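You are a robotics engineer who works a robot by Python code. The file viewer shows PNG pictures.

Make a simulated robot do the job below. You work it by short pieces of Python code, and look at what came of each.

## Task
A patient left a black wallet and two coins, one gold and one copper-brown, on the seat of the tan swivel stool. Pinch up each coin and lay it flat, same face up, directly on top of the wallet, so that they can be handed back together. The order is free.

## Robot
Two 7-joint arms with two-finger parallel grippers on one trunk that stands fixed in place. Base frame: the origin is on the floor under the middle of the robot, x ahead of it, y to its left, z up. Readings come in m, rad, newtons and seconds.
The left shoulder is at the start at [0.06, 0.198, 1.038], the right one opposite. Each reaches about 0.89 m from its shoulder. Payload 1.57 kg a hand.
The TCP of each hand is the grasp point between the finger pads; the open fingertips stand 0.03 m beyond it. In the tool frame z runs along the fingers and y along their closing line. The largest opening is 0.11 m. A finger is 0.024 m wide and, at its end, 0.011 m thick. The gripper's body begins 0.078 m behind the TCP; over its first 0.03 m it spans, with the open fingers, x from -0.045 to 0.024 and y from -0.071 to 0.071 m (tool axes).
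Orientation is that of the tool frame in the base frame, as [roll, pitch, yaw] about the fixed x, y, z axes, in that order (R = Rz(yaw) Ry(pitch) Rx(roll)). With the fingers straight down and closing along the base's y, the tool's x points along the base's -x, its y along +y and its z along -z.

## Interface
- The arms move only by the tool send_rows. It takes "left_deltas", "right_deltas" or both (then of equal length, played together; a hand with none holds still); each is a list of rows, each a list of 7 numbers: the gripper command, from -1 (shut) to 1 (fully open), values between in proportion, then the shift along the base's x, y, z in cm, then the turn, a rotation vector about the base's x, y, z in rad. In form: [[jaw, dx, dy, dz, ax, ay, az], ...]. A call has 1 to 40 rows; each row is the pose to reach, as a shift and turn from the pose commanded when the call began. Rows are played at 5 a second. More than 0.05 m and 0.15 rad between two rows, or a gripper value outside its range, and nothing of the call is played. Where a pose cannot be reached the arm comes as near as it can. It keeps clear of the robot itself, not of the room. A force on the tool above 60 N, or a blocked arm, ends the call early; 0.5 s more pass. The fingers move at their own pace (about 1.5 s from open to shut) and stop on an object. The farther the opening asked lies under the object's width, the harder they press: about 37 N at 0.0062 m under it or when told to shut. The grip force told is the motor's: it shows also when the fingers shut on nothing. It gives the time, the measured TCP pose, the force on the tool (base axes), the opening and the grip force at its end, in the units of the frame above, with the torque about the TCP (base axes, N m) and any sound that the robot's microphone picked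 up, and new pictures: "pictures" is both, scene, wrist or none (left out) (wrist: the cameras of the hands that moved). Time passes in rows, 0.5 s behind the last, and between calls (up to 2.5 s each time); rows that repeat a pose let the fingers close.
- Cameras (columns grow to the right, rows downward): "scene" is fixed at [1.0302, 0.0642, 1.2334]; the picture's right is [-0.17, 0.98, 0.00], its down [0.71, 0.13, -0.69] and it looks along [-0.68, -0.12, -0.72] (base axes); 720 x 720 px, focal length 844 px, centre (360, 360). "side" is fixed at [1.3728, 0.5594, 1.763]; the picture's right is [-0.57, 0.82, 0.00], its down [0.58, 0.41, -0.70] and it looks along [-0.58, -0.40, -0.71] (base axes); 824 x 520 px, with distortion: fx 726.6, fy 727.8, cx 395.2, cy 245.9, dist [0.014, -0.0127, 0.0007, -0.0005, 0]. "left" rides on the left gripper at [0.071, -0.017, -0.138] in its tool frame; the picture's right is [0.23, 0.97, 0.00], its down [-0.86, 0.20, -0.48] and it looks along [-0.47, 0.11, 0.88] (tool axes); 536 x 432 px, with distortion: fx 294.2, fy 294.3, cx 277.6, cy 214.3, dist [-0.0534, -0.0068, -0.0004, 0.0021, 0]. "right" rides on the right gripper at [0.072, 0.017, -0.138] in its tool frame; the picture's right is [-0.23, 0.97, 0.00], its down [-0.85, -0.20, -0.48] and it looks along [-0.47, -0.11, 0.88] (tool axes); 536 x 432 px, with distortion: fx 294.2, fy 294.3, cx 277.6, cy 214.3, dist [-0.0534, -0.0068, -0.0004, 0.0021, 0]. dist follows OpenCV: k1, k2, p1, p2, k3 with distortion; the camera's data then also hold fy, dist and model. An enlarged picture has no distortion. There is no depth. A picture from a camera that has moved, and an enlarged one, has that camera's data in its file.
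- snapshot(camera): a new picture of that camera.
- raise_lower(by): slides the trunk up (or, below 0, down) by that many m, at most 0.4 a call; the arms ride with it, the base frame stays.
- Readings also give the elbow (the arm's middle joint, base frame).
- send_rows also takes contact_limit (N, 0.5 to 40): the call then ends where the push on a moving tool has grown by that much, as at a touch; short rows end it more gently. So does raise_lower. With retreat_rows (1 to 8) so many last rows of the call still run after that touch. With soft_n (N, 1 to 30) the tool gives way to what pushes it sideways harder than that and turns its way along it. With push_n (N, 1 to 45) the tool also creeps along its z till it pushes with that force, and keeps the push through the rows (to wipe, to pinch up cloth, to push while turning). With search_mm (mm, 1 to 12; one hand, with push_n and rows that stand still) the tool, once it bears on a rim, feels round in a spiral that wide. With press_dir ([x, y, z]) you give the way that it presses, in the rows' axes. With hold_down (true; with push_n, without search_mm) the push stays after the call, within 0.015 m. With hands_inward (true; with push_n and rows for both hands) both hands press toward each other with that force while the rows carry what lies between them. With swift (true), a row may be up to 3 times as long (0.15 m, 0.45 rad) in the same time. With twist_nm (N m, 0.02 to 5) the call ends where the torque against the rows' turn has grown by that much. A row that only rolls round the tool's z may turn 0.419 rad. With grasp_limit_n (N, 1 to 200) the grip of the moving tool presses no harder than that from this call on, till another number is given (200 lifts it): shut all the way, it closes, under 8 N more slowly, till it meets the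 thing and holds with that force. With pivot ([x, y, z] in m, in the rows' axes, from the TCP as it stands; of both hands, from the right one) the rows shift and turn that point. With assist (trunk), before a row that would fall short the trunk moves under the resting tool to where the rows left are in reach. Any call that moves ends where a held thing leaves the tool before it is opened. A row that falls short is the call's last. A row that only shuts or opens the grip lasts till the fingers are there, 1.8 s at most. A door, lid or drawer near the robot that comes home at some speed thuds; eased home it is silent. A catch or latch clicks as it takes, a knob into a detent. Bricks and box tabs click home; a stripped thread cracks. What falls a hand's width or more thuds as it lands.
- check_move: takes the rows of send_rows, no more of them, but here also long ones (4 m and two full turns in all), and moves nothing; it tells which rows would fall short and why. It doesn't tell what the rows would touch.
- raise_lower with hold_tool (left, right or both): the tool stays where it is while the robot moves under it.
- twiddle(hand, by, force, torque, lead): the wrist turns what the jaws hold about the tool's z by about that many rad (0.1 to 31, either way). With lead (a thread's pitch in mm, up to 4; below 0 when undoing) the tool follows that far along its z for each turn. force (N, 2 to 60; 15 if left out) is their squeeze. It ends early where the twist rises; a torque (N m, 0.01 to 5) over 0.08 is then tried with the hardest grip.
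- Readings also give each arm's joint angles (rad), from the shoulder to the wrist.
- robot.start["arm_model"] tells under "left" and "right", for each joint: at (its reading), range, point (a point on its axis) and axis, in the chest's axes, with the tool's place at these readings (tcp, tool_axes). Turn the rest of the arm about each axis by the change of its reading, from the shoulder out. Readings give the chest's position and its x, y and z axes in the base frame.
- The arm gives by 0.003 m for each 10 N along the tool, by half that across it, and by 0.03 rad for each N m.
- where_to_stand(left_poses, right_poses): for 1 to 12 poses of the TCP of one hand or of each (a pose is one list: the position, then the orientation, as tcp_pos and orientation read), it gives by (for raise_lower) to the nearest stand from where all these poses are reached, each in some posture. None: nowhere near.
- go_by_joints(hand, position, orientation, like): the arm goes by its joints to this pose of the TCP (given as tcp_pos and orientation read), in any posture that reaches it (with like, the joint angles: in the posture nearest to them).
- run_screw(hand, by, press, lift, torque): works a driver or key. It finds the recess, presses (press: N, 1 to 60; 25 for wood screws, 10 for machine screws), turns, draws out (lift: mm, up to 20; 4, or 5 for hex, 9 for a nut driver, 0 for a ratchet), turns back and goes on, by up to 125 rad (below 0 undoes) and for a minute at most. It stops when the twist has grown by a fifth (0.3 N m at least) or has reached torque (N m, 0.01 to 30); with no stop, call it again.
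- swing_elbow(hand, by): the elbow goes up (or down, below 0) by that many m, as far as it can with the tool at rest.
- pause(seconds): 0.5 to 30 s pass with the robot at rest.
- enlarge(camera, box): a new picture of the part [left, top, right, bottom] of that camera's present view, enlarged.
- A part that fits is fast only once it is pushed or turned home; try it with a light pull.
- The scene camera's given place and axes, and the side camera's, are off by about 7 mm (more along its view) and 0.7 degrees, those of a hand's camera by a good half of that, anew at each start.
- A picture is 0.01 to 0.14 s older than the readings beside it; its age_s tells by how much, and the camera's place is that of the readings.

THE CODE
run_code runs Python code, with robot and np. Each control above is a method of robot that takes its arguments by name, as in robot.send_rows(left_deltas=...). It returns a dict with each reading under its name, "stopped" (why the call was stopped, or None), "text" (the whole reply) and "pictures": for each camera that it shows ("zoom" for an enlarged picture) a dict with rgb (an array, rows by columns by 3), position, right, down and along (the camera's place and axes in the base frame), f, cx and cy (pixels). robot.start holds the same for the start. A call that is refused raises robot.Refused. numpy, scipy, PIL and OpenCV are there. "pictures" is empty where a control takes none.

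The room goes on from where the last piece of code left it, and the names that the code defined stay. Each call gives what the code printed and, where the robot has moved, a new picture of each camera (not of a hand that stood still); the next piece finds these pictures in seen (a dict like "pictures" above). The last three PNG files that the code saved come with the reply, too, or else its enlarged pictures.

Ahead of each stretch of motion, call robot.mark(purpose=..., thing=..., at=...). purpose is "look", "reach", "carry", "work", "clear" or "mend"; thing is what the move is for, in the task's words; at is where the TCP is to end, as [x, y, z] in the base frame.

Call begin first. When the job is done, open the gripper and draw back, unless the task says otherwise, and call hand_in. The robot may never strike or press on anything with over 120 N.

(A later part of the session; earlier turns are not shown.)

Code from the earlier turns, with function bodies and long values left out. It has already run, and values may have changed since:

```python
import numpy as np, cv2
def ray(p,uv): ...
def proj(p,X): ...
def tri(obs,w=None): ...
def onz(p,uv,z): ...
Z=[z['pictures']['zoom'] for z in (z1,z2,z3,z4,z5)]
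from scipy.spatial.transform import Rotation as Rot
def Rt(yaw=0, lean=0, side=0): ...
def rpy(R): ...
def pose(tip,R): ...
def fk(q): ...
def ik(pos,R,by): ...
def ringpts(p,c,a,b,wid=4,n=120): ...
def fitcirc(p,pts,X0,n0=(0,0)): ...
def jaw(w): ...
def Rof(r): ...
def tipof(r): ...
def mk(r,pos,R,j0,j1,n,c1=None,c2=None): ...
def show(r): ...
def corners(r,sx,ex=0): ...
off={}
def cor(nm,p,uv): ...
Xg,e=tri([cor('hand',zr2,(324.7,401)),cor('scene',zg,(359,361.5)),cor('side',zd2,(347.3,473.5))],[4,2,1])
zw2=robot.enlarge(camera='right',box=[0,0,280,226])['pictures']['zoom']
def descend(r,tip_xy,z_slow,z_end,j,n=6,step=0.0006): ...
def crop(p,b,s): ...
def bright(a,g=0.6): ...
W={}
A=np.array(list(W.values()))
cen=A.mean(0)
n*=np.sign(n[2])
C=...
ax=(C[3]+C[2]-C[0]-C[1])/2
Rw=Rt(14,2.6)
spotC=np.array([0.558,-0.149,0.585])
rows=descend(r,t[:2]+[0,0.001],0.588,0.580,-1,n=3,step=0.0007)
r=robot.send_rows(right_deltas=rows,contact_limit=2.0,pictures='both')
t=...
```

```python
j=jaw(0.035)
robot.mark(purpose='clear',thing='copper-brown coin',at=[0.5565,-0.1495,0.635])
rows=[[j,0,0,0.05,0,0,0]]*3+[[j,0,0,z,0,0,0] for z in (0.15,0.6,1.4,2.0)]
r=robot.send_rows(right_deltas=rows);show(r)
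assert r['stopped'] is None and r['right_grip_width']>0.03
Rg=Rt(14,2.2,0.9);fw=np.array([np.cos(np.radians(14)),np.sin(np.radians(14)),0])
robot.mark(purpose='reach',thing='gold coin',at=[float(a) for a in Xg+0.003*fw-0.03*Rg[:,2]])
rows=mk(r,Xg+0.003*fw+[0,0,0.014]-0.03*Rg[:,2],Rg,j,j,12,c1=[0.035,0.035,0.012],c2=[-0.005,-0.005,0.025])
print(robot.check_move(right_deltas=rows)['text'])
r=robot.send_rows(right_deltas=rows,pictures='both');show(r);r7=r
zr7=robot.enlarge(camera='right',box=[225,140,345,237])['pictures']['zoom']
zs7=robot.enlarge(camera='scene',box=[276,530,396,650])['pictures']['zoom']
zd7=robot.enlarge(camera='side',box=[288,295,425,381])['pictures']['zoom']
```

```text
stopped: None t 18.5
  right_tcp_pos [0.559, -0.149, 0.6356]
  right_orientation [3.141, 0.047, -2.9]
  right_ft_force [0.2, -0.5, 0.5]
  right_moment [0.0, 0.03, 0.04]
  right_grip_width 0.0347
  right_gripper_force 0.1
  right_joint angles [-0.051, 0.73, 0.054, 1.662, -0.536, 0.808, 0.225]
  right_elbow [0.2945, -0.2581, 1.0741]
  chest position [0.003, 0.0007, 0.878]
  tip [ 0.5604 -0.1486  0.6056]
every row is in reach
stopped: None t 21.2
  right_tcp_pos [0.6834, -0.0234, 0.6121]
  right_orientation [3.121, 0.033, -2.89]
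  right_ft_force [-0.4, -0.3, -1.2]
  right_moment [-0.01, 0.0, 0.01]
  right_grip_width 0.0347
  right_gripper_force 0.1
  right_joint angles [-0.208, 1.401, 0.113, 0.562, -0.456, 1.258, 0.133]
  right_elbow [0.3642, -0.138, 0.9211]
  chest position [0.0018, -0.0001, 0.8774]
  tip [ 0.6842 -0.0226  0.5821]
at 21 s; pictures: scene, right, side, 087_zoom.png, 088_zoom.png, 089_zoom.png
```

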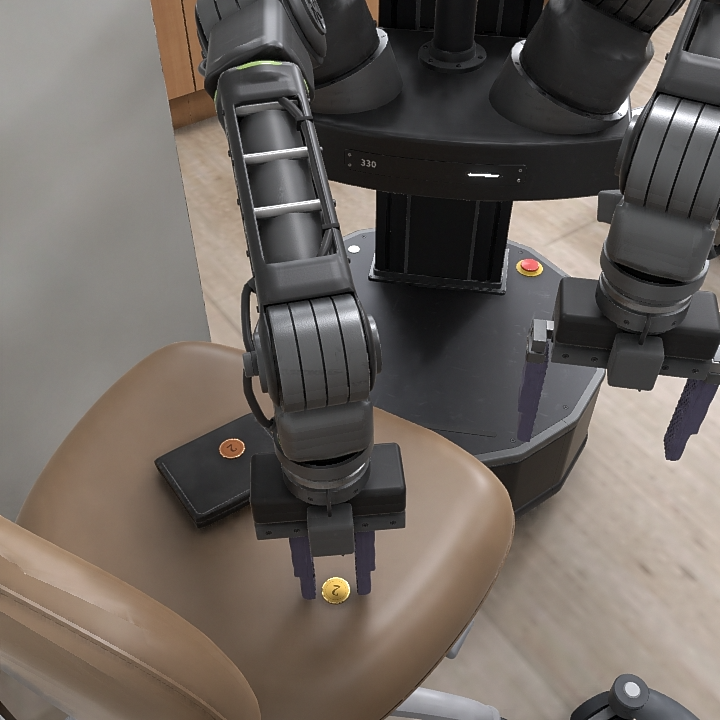

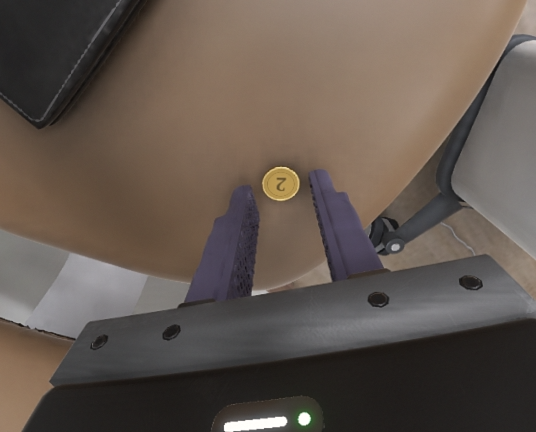

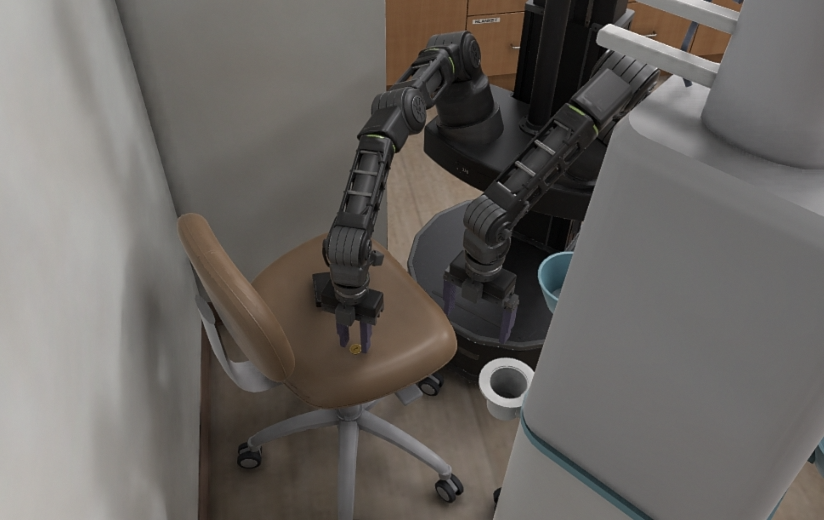

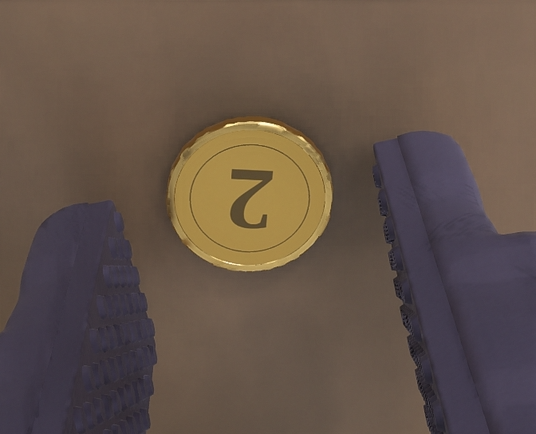

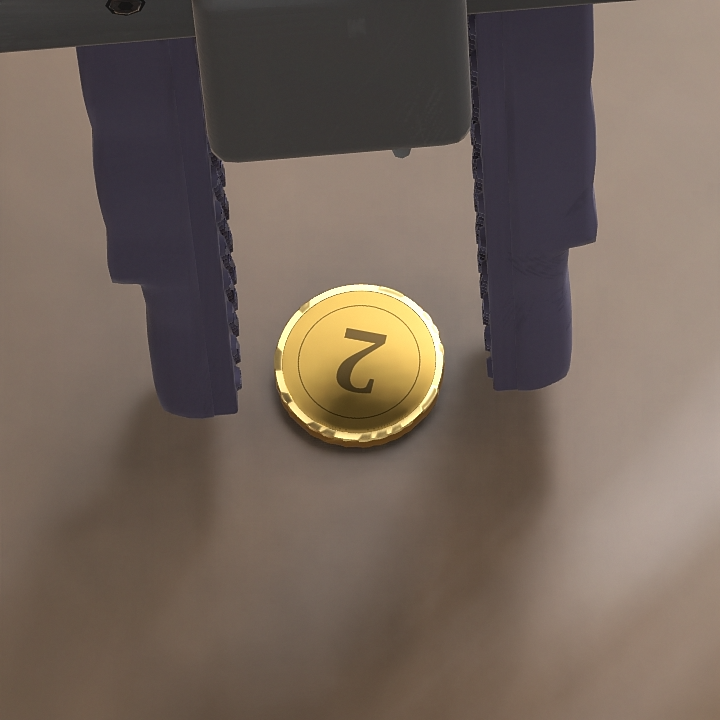

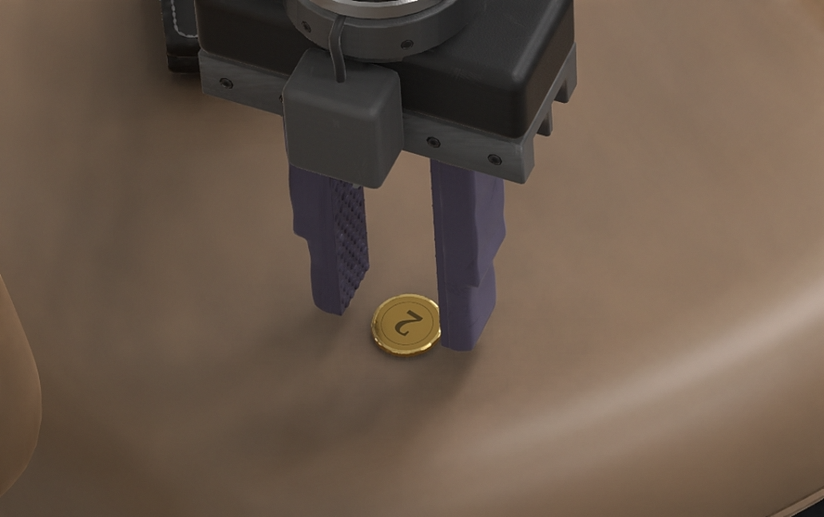

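```python
off2=dict(off)
for nm,p,sx,uv in (('hand',zr7,1,[(112,201),(373,145)]),('scene',zs7,-1,[(237,413),(494,390)]),('side',zd7,-1,[(340.5,315),(442.5,348)])):
    pr=np.array([proj(p,c) for c in corners(r7,sx)]);off[nm]=(np.array(uv)-pr).mean(0)/p['f']
print(off)
Xg2,e=tri([cor('hand',zr7,(250,198)),cor('scene',zs7,(359,361.5)),cor('side',zd7,(407.3,323.5))],[4,2,1]);print('gold',Xg2,e)
assert np.linalg.norm(Xg2-Xg)<0.004
rows=descend(r,Xg2+0.004*fw,Xg2[2]+0.002,Xg2[2]-0.004,j,n=4)
r=robot.send_rows(right_deltas=rows,contact_limit=2.0,pictures='both');show(r);r8=r
zr8=robot.enlarge(camera='right',box=[225,140,345,237])['pictures']['zoom']
zs8=robot.enlarge(camera='scene',box=[276,530,396,650])['pictures']['zoom']
zd8=robot.enlarge(camera='side',box=[288,295,425,381])['pictures']['zoom']
```

```text
{'hand': array([0.0201, 0.0337]), 'scene': array([ 0.0068, -0.0063]), 'side': array([0.0009, 0.0041])}
gold [ 0.682  -0.0239  0.5677] [array([-0., -0., -0.]), array([ 0.2,  0.2, -0.1]), array([-0.2, -0.4,  0.3])]
stopped: stopped in row 8 (right hand): the force on the tool changed by as much as was asked; the commanded pose now lies on the row's line, as far along as the tool got t 23.4
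  right_tcp_pos [0.6862, -0.024, 0.5983]
  right_orientation [3.122, 0.033, -2.89]
  right_ft_force [0.2, 0.0, -0.5]
  right_moment [0.0, 0.01, -0.02]
  right_grip_width 0.0347
  right_gripper_force 0.1
  right_joint angles [-0.202, 1.445, 0.11, 0.515, -0.456, 1.257, 0.122]
  right_elbow [0.3634, -0.1391, 0.9003]
  chest position [0.0018, -0.0001, 0.8773]
  tip [ 0.687  -0.0232  0.5683]
at 23 s; pictures: scene, right, side, 092_zoom.png, 093_zoom.png, 094_zoom.png
```

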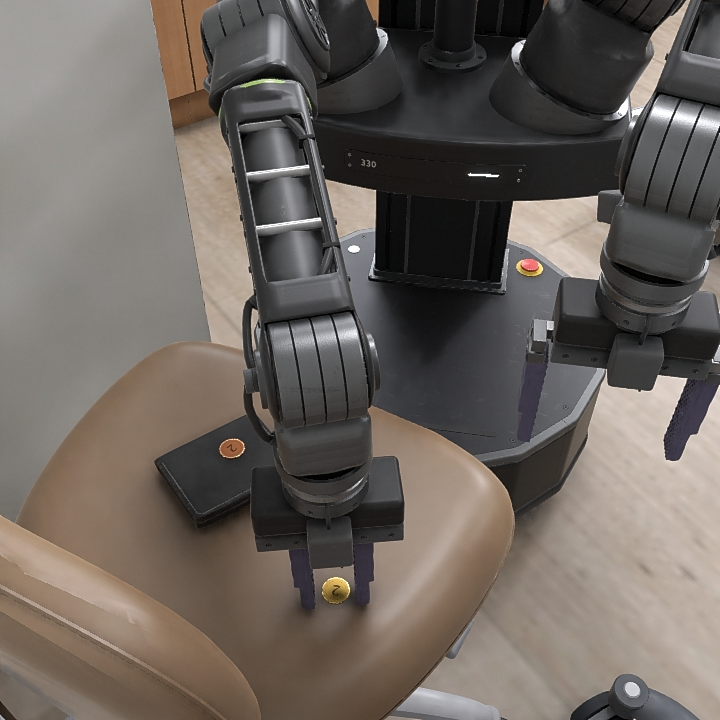

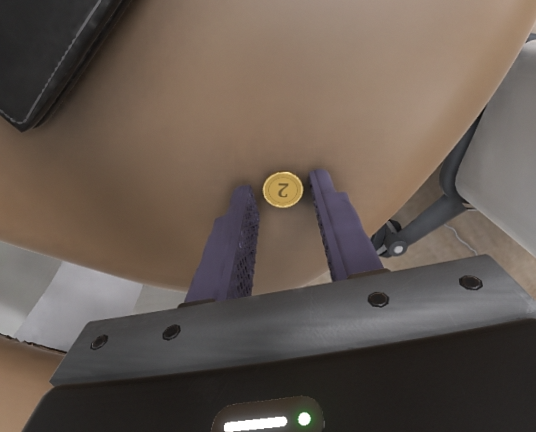

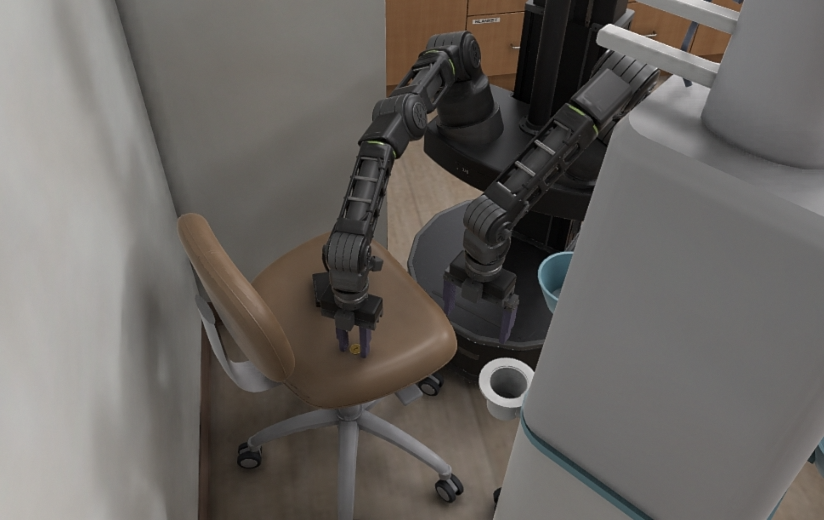

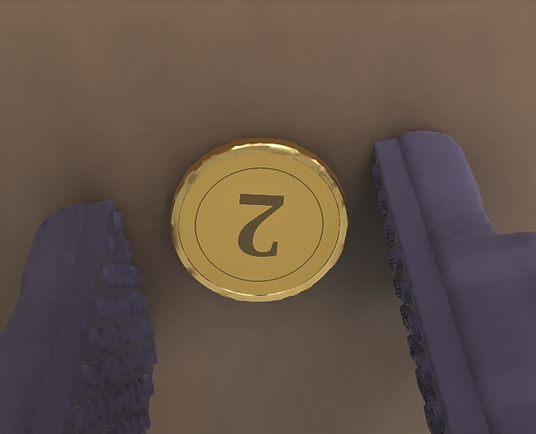

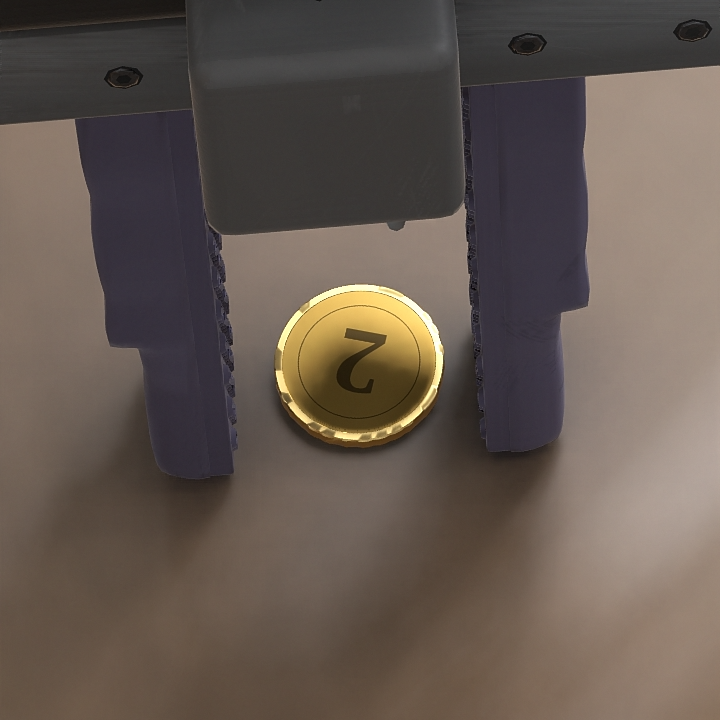

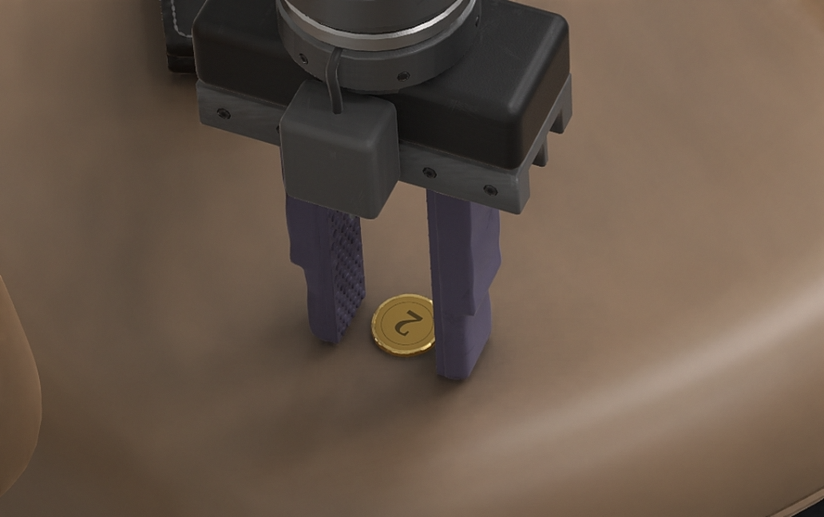

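```python
rows=[[j,0,0,0,0,0,0]]*1+[[-1,0,0,0,0,0,0]]*3
r=robot.send_rows(right_deltas=rows,push_n=1.5,grasp_limit_n=10,pictures='both');show(r);r9=r
zr9=robot.enlarge(camera='right',box=[225,140,345,237])['pictures']['zoom']
zs9=robot.enlarge(camera='scene',box=[276,530,396,650])['pictures']['zoom']
```

```text
stopped: None t 25.5
  right_tcp_pos [0.6859, -0.0239, 0.5983]
  right_orientation [3.122, 0.039, -2.893]
  right_ft_force [0.3, 0.2, 2.1]
  right_mean force [0.3, -0.19, 1.33]
  right_moment [0.05, 0.05, -0.02]
  right_grip_width 0.0237
  right_gripper_force 9.8
  right_joint angles [-0.202, 1.438, 0.11, 0.532, -0.456, 1.246, 0.126]
  right_elbow [0.3625, -0.1387, 0.9036]
  chest position [0.0016, -0.0001, 0.8774]
  tip [ 0.6869 -0.023   0.5683]
at 26 s; pictures: scene, right, side, 097_zoom.png, 098_zoom.png
```

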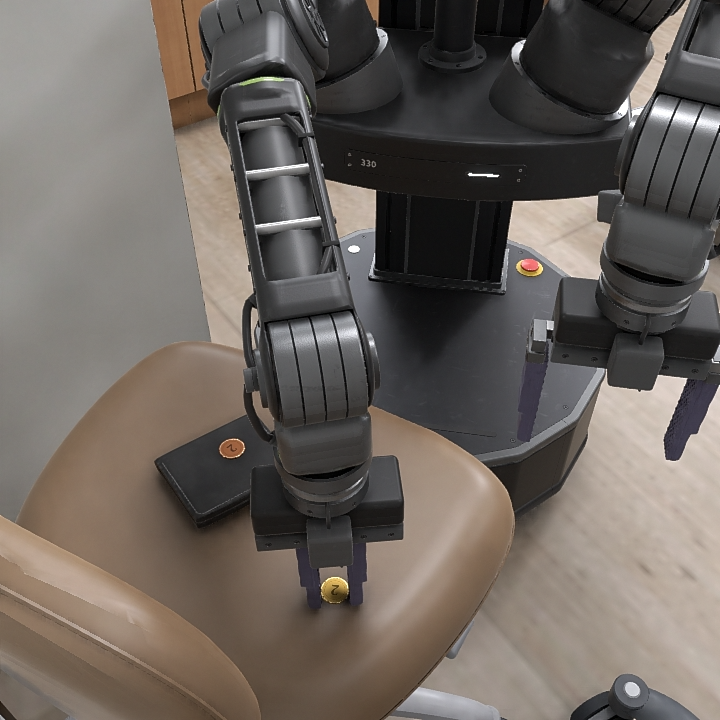

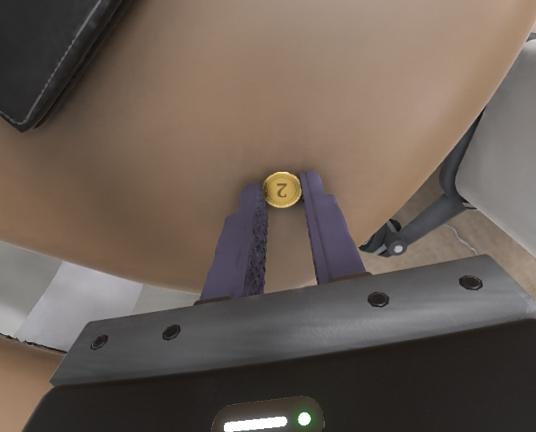

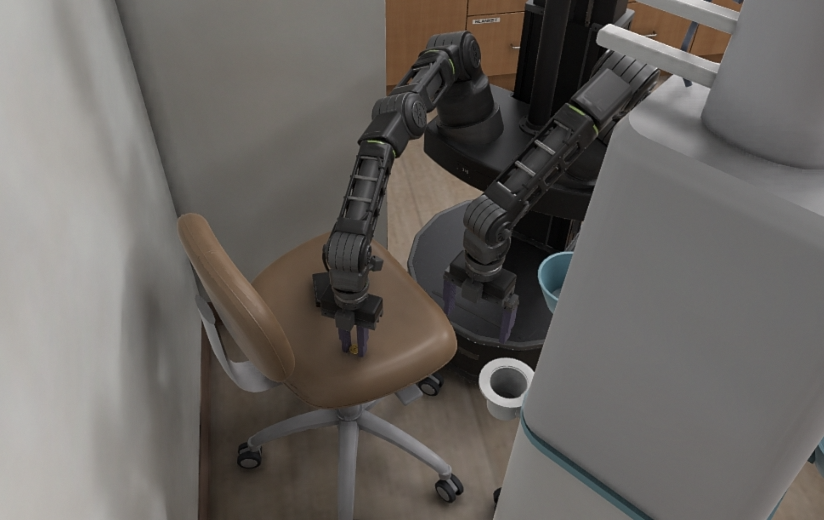

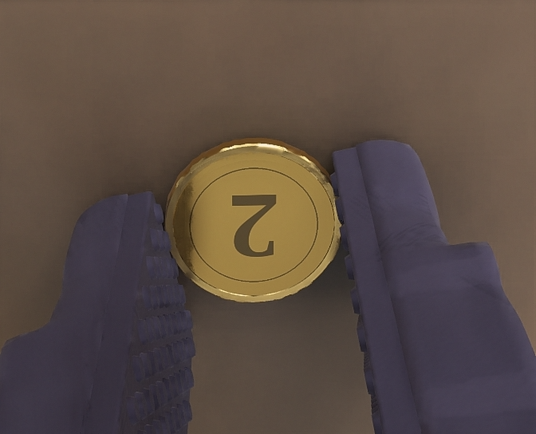

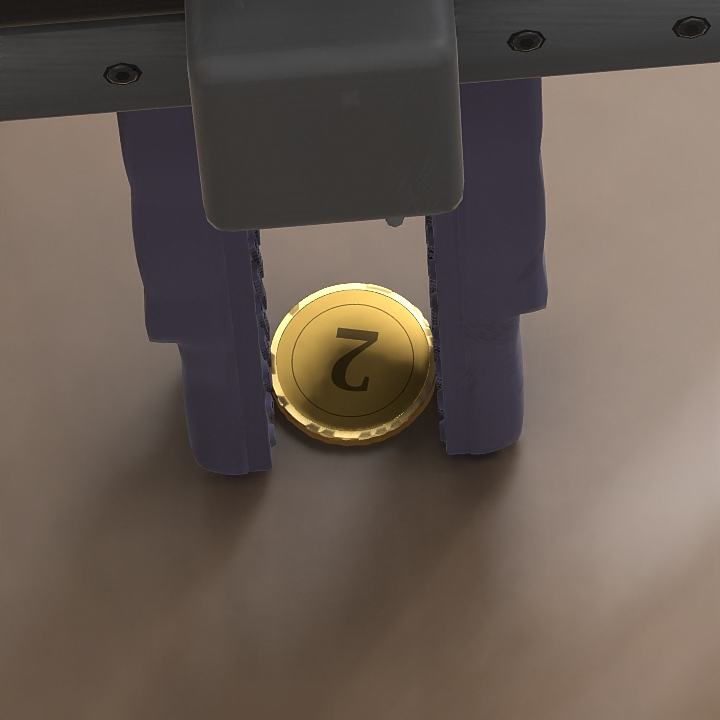

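```python
ng=np.array([0.037,-0.011,1]);nw=np.array([-0.043,-0.007,1])
Rp=Rot.from_rotvec(np.cross(ng,nw)).as_matrix()@Rof(r)
spotG=np.array([0.595,-0.150,0.5875])+0.005*fw
robot.mark(purpose='carry',thing='gold coin',at=[float(a) for a in spotG-0.03*Rp[:,2]])
rows=mk(r,spotG+[0,0,0.009]-0.03*Rp[:,2],Rp,-1,-1,15,c1=[0,0,0.045],c2=[0,0,0.025])
r=robot.send_rows(right_deltas=rows,pictures='both');show(r);r10=r
zr10=robot.enlarge(camera='right',box=[195,110,365,247])['pictures']['zoom']
zs10=robot.enlarge(camera='scene',box=[150,385,310,545])['pictures']['zoom']
zd10=robot.enlarge(camera='side',box=[275,240,412,326])['pictures']['zoom']
```

```text
stopped: None t 28.8
  right_tcp_pos [0.5951, -0.15, 0.6249]
  right_orientation [-3.134, 0.109, -2.896]
  right_ft_force [-0.4, -1.2, -0.5]
  right_moment [0.01, 0.02, 0.02]
  right_grip_width 0.0237
  right_gripper_force 9.3
  right_joint angles [-0.058, 0.805, 0.026, 1.553, -0.527, 0.764, 0.19]
  right_elbow [0.3074, -0.249, 1.059]
  chest position [0.0016, -0.0005, 0.8774]
  tip [ 0.5983 -0.1494  0.5951]
at 29 s; pictures: scene, right, side, 101_zoom.png, 102_zoom.png, 103_zoom.png
```

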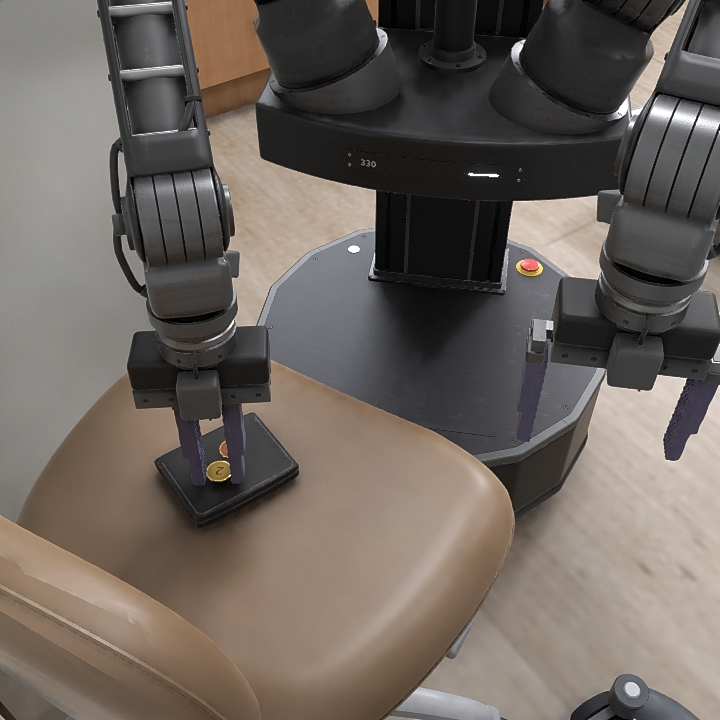

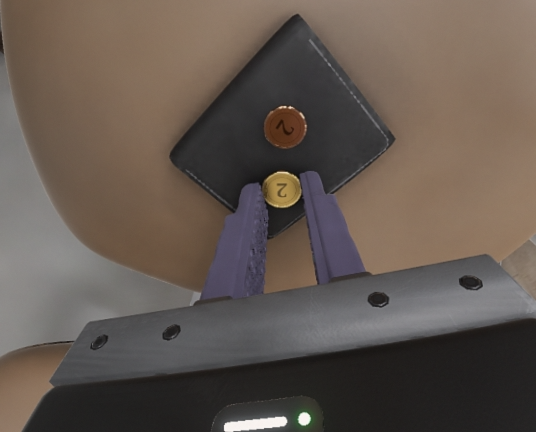

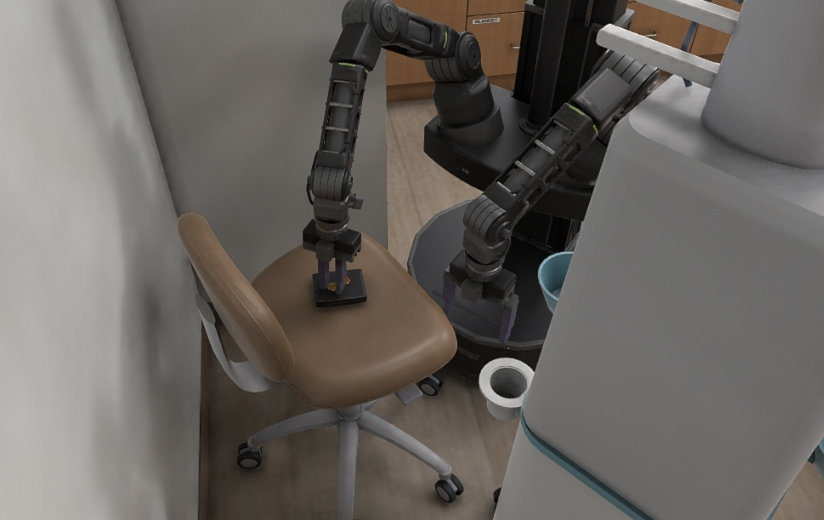

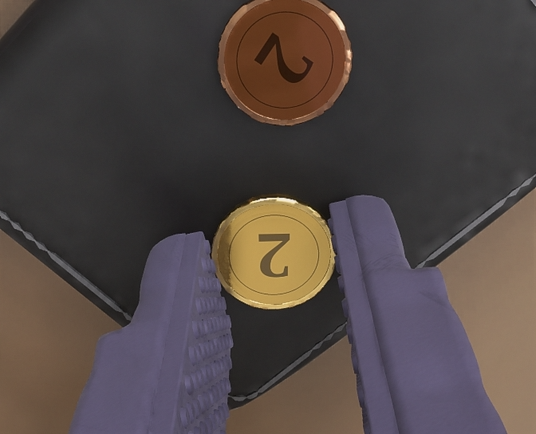

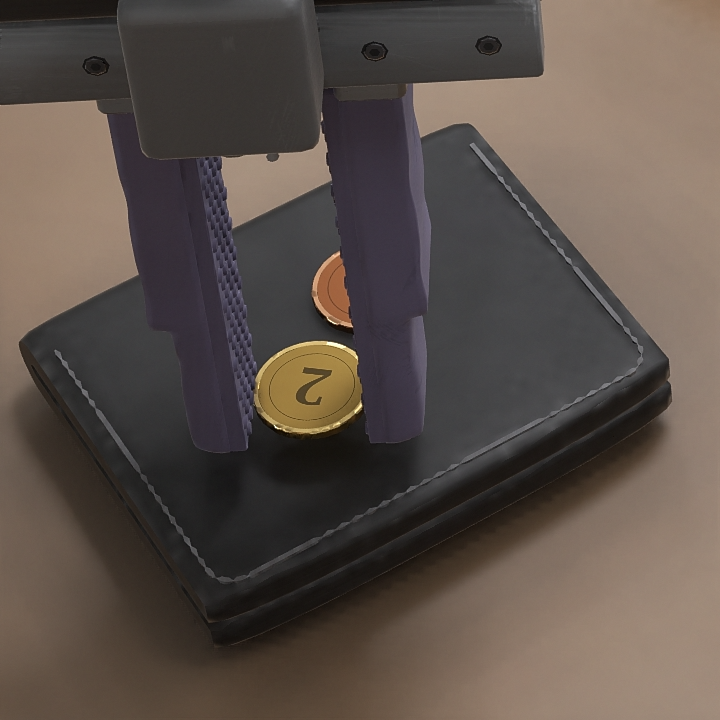

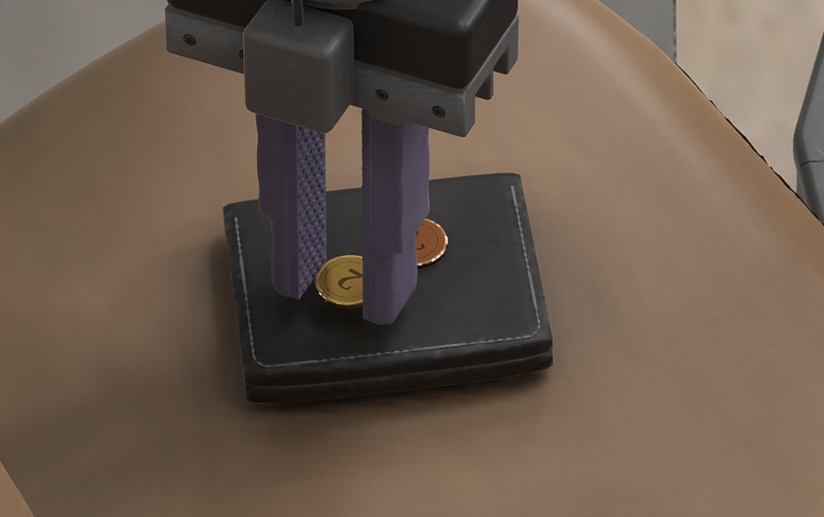

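```python
t=tipof(r)
rows=descend(r,t[:2],0.590,0.583,-1,n=3,step=0.0007)
r=robot.send_rows(right_deltas=rows,contact_limit=2.0,pictures='both');show(r);r11=r
zs11=robot.enlarge(camera='scene',box=[150,385,310,545])['pictures']['zoom']
```

```text
stopped: stopped in row 13 (right hand): the force on the tool changed by as much as was asked; the commanded pose now lies on the row's line, as far along as the tool got t 31.8
  right_tcp_pos [0.5938, -0.1498, 0.6171]
  right_orientation [-3.134, 0.109, -2.896]
  right_ft_force [-0.2, 0.0, -0.3]
  right_moment [0.03, 0.02, 0.02]
  right_grip_width 0.0237
  right_gripper_force 9.5
  right_joint angles [-0.054, 0.819, 0.021, 1.555, -0.531, 0.747, 0.192]
  right_elbow [0.3098, -0.2486, 1.0561]
  chest position [0.0015, -0.0004, 0.8773]
  tip [ 0.597  -0.1492  0.5873]
at 32 s; pictures: scene, right, side, 106_zoom.png
```

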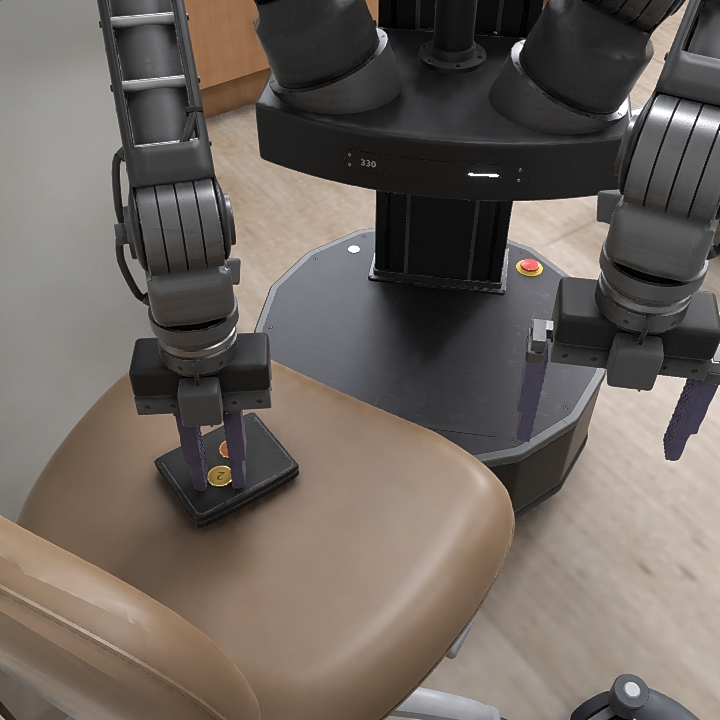

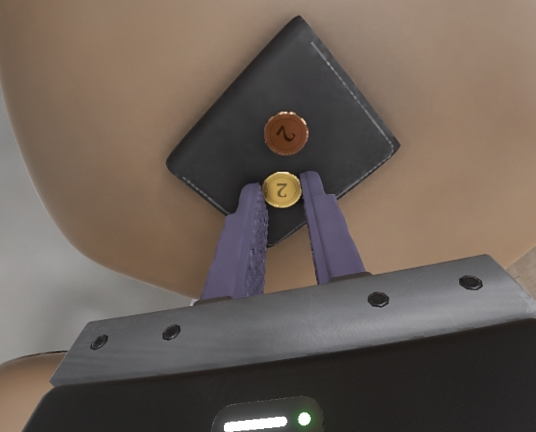

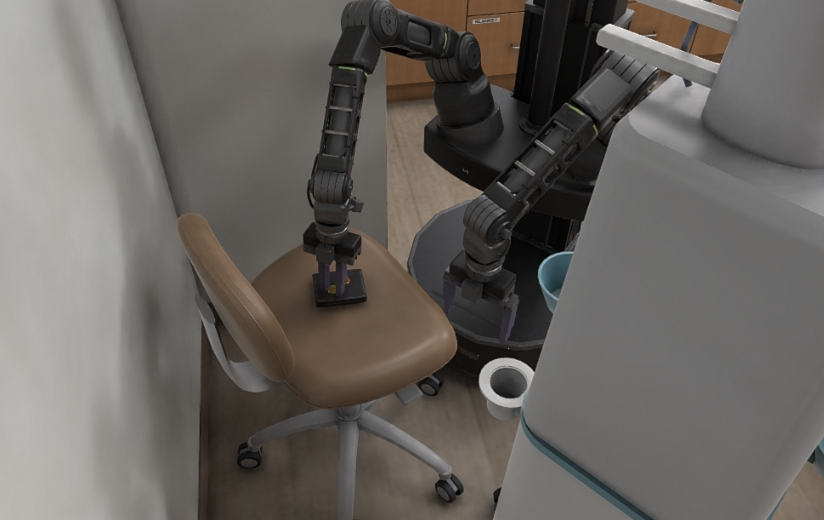

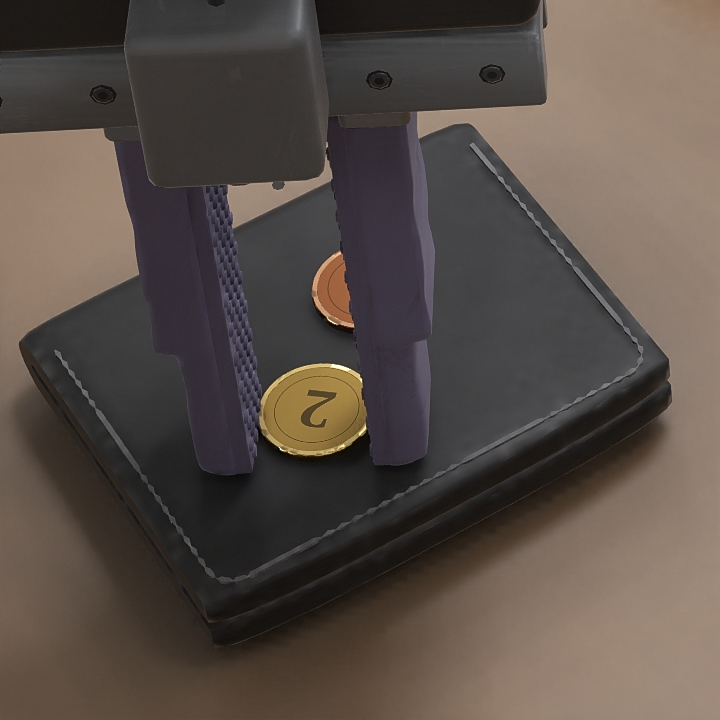

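```python
robot.mark(purpose='clear',thing='gold coin',at=[0.574,-0.140,0.757])
rows=[[j,0,0,0.05,0,0,0]]*3
n=10
for i in range(1,n+1):
    u=i/n;s=u*u*(3-2*u)
    rows.append([j if i<2 else float(min(1,j+(1-j)*(i-1)/5)),-2*s*s,1*s*s,0.05+14*s,0,0,0])
r=robot.send_rows(right_deltas=rows,pictures='both');show(r);r12=r
zr12=robot.enlarge(camera='right',box=[200,50,340,163])['pictures']['zoom']
zs12=robot.enlarge(camera='scene',box=[150,385,310,545])['pictures']['zoom']
zd12=robot.enlarge(camera='side',box=[275,240,412,326])['pictures']['zoom']
```

```text
stopped: None t 35.3
  right_tcp_pos [0.5774, -0.1395, 0.7565]
  right_orientation [-3.133, 0.114, -2.896]
  right_ft_force [0.3, 0.0, -0.3]
  right_moment [0.0, 0.02, 0.0]
  right_grip_width 0.1098
  right_gripper_force 0.0
  right_joint angles [-0.133, 0.553, 0.075, 1.58, -0.459, 1.007, 0.176]
  right_elbow [0.2484, -0.2537, 1.1186]
  chest position [0.0014, -0.0004, 0.8774]
  tip [ 0.5808 -0.1389  0.7267]
at 35 s; pictures: scene, right, side, 109_zoom.png, 110_zoom.png, 111_zoom.png
```

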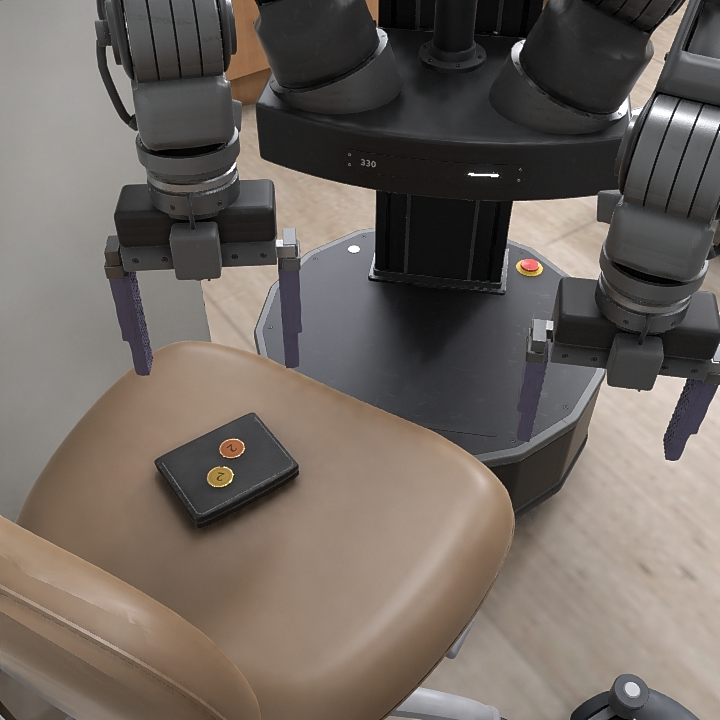

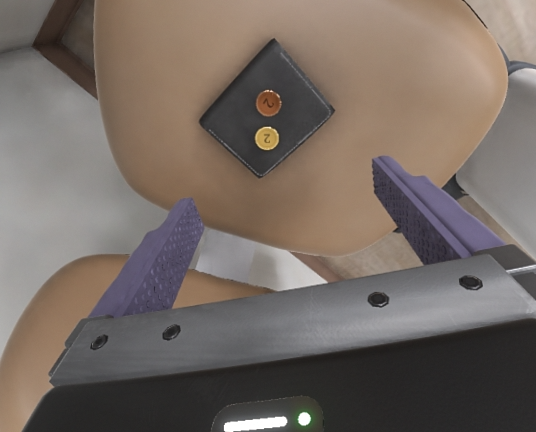

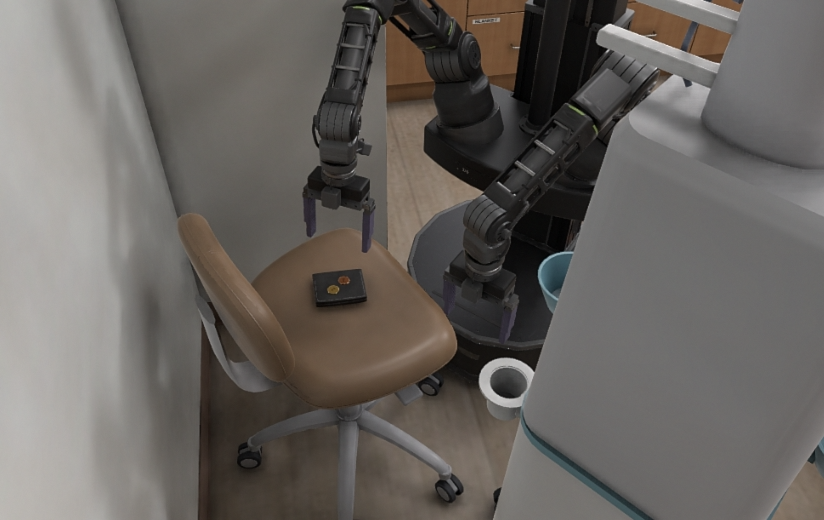

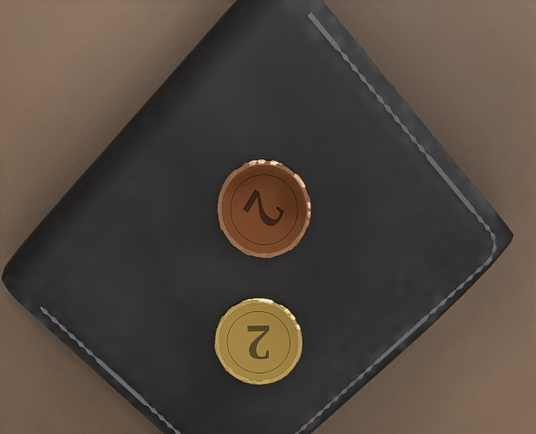

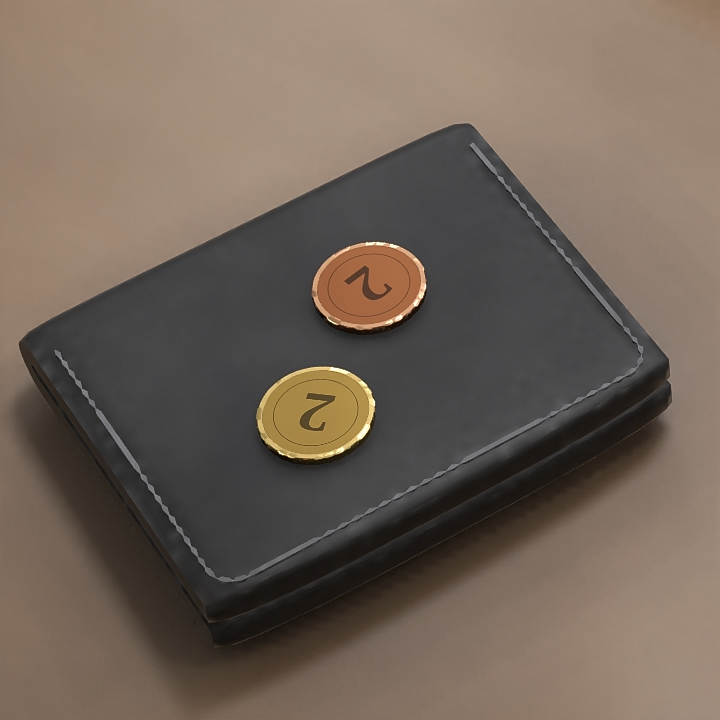

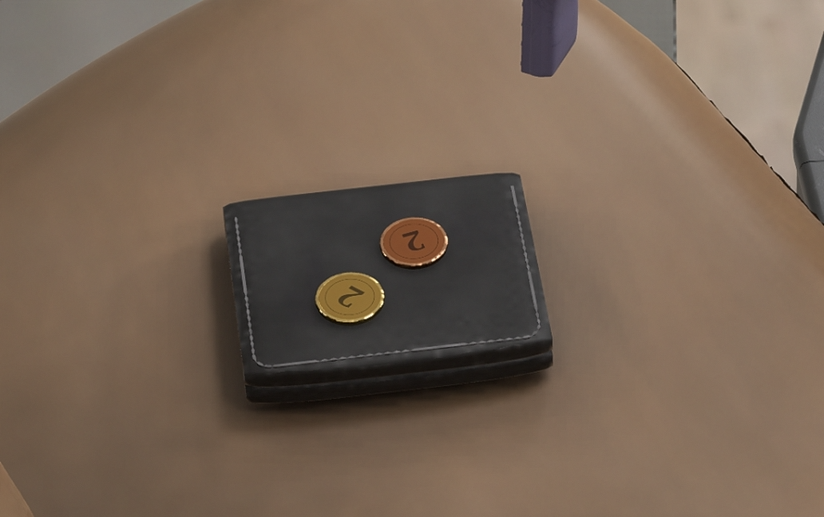

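Request:
hand_in()

```text
Handed in.
```

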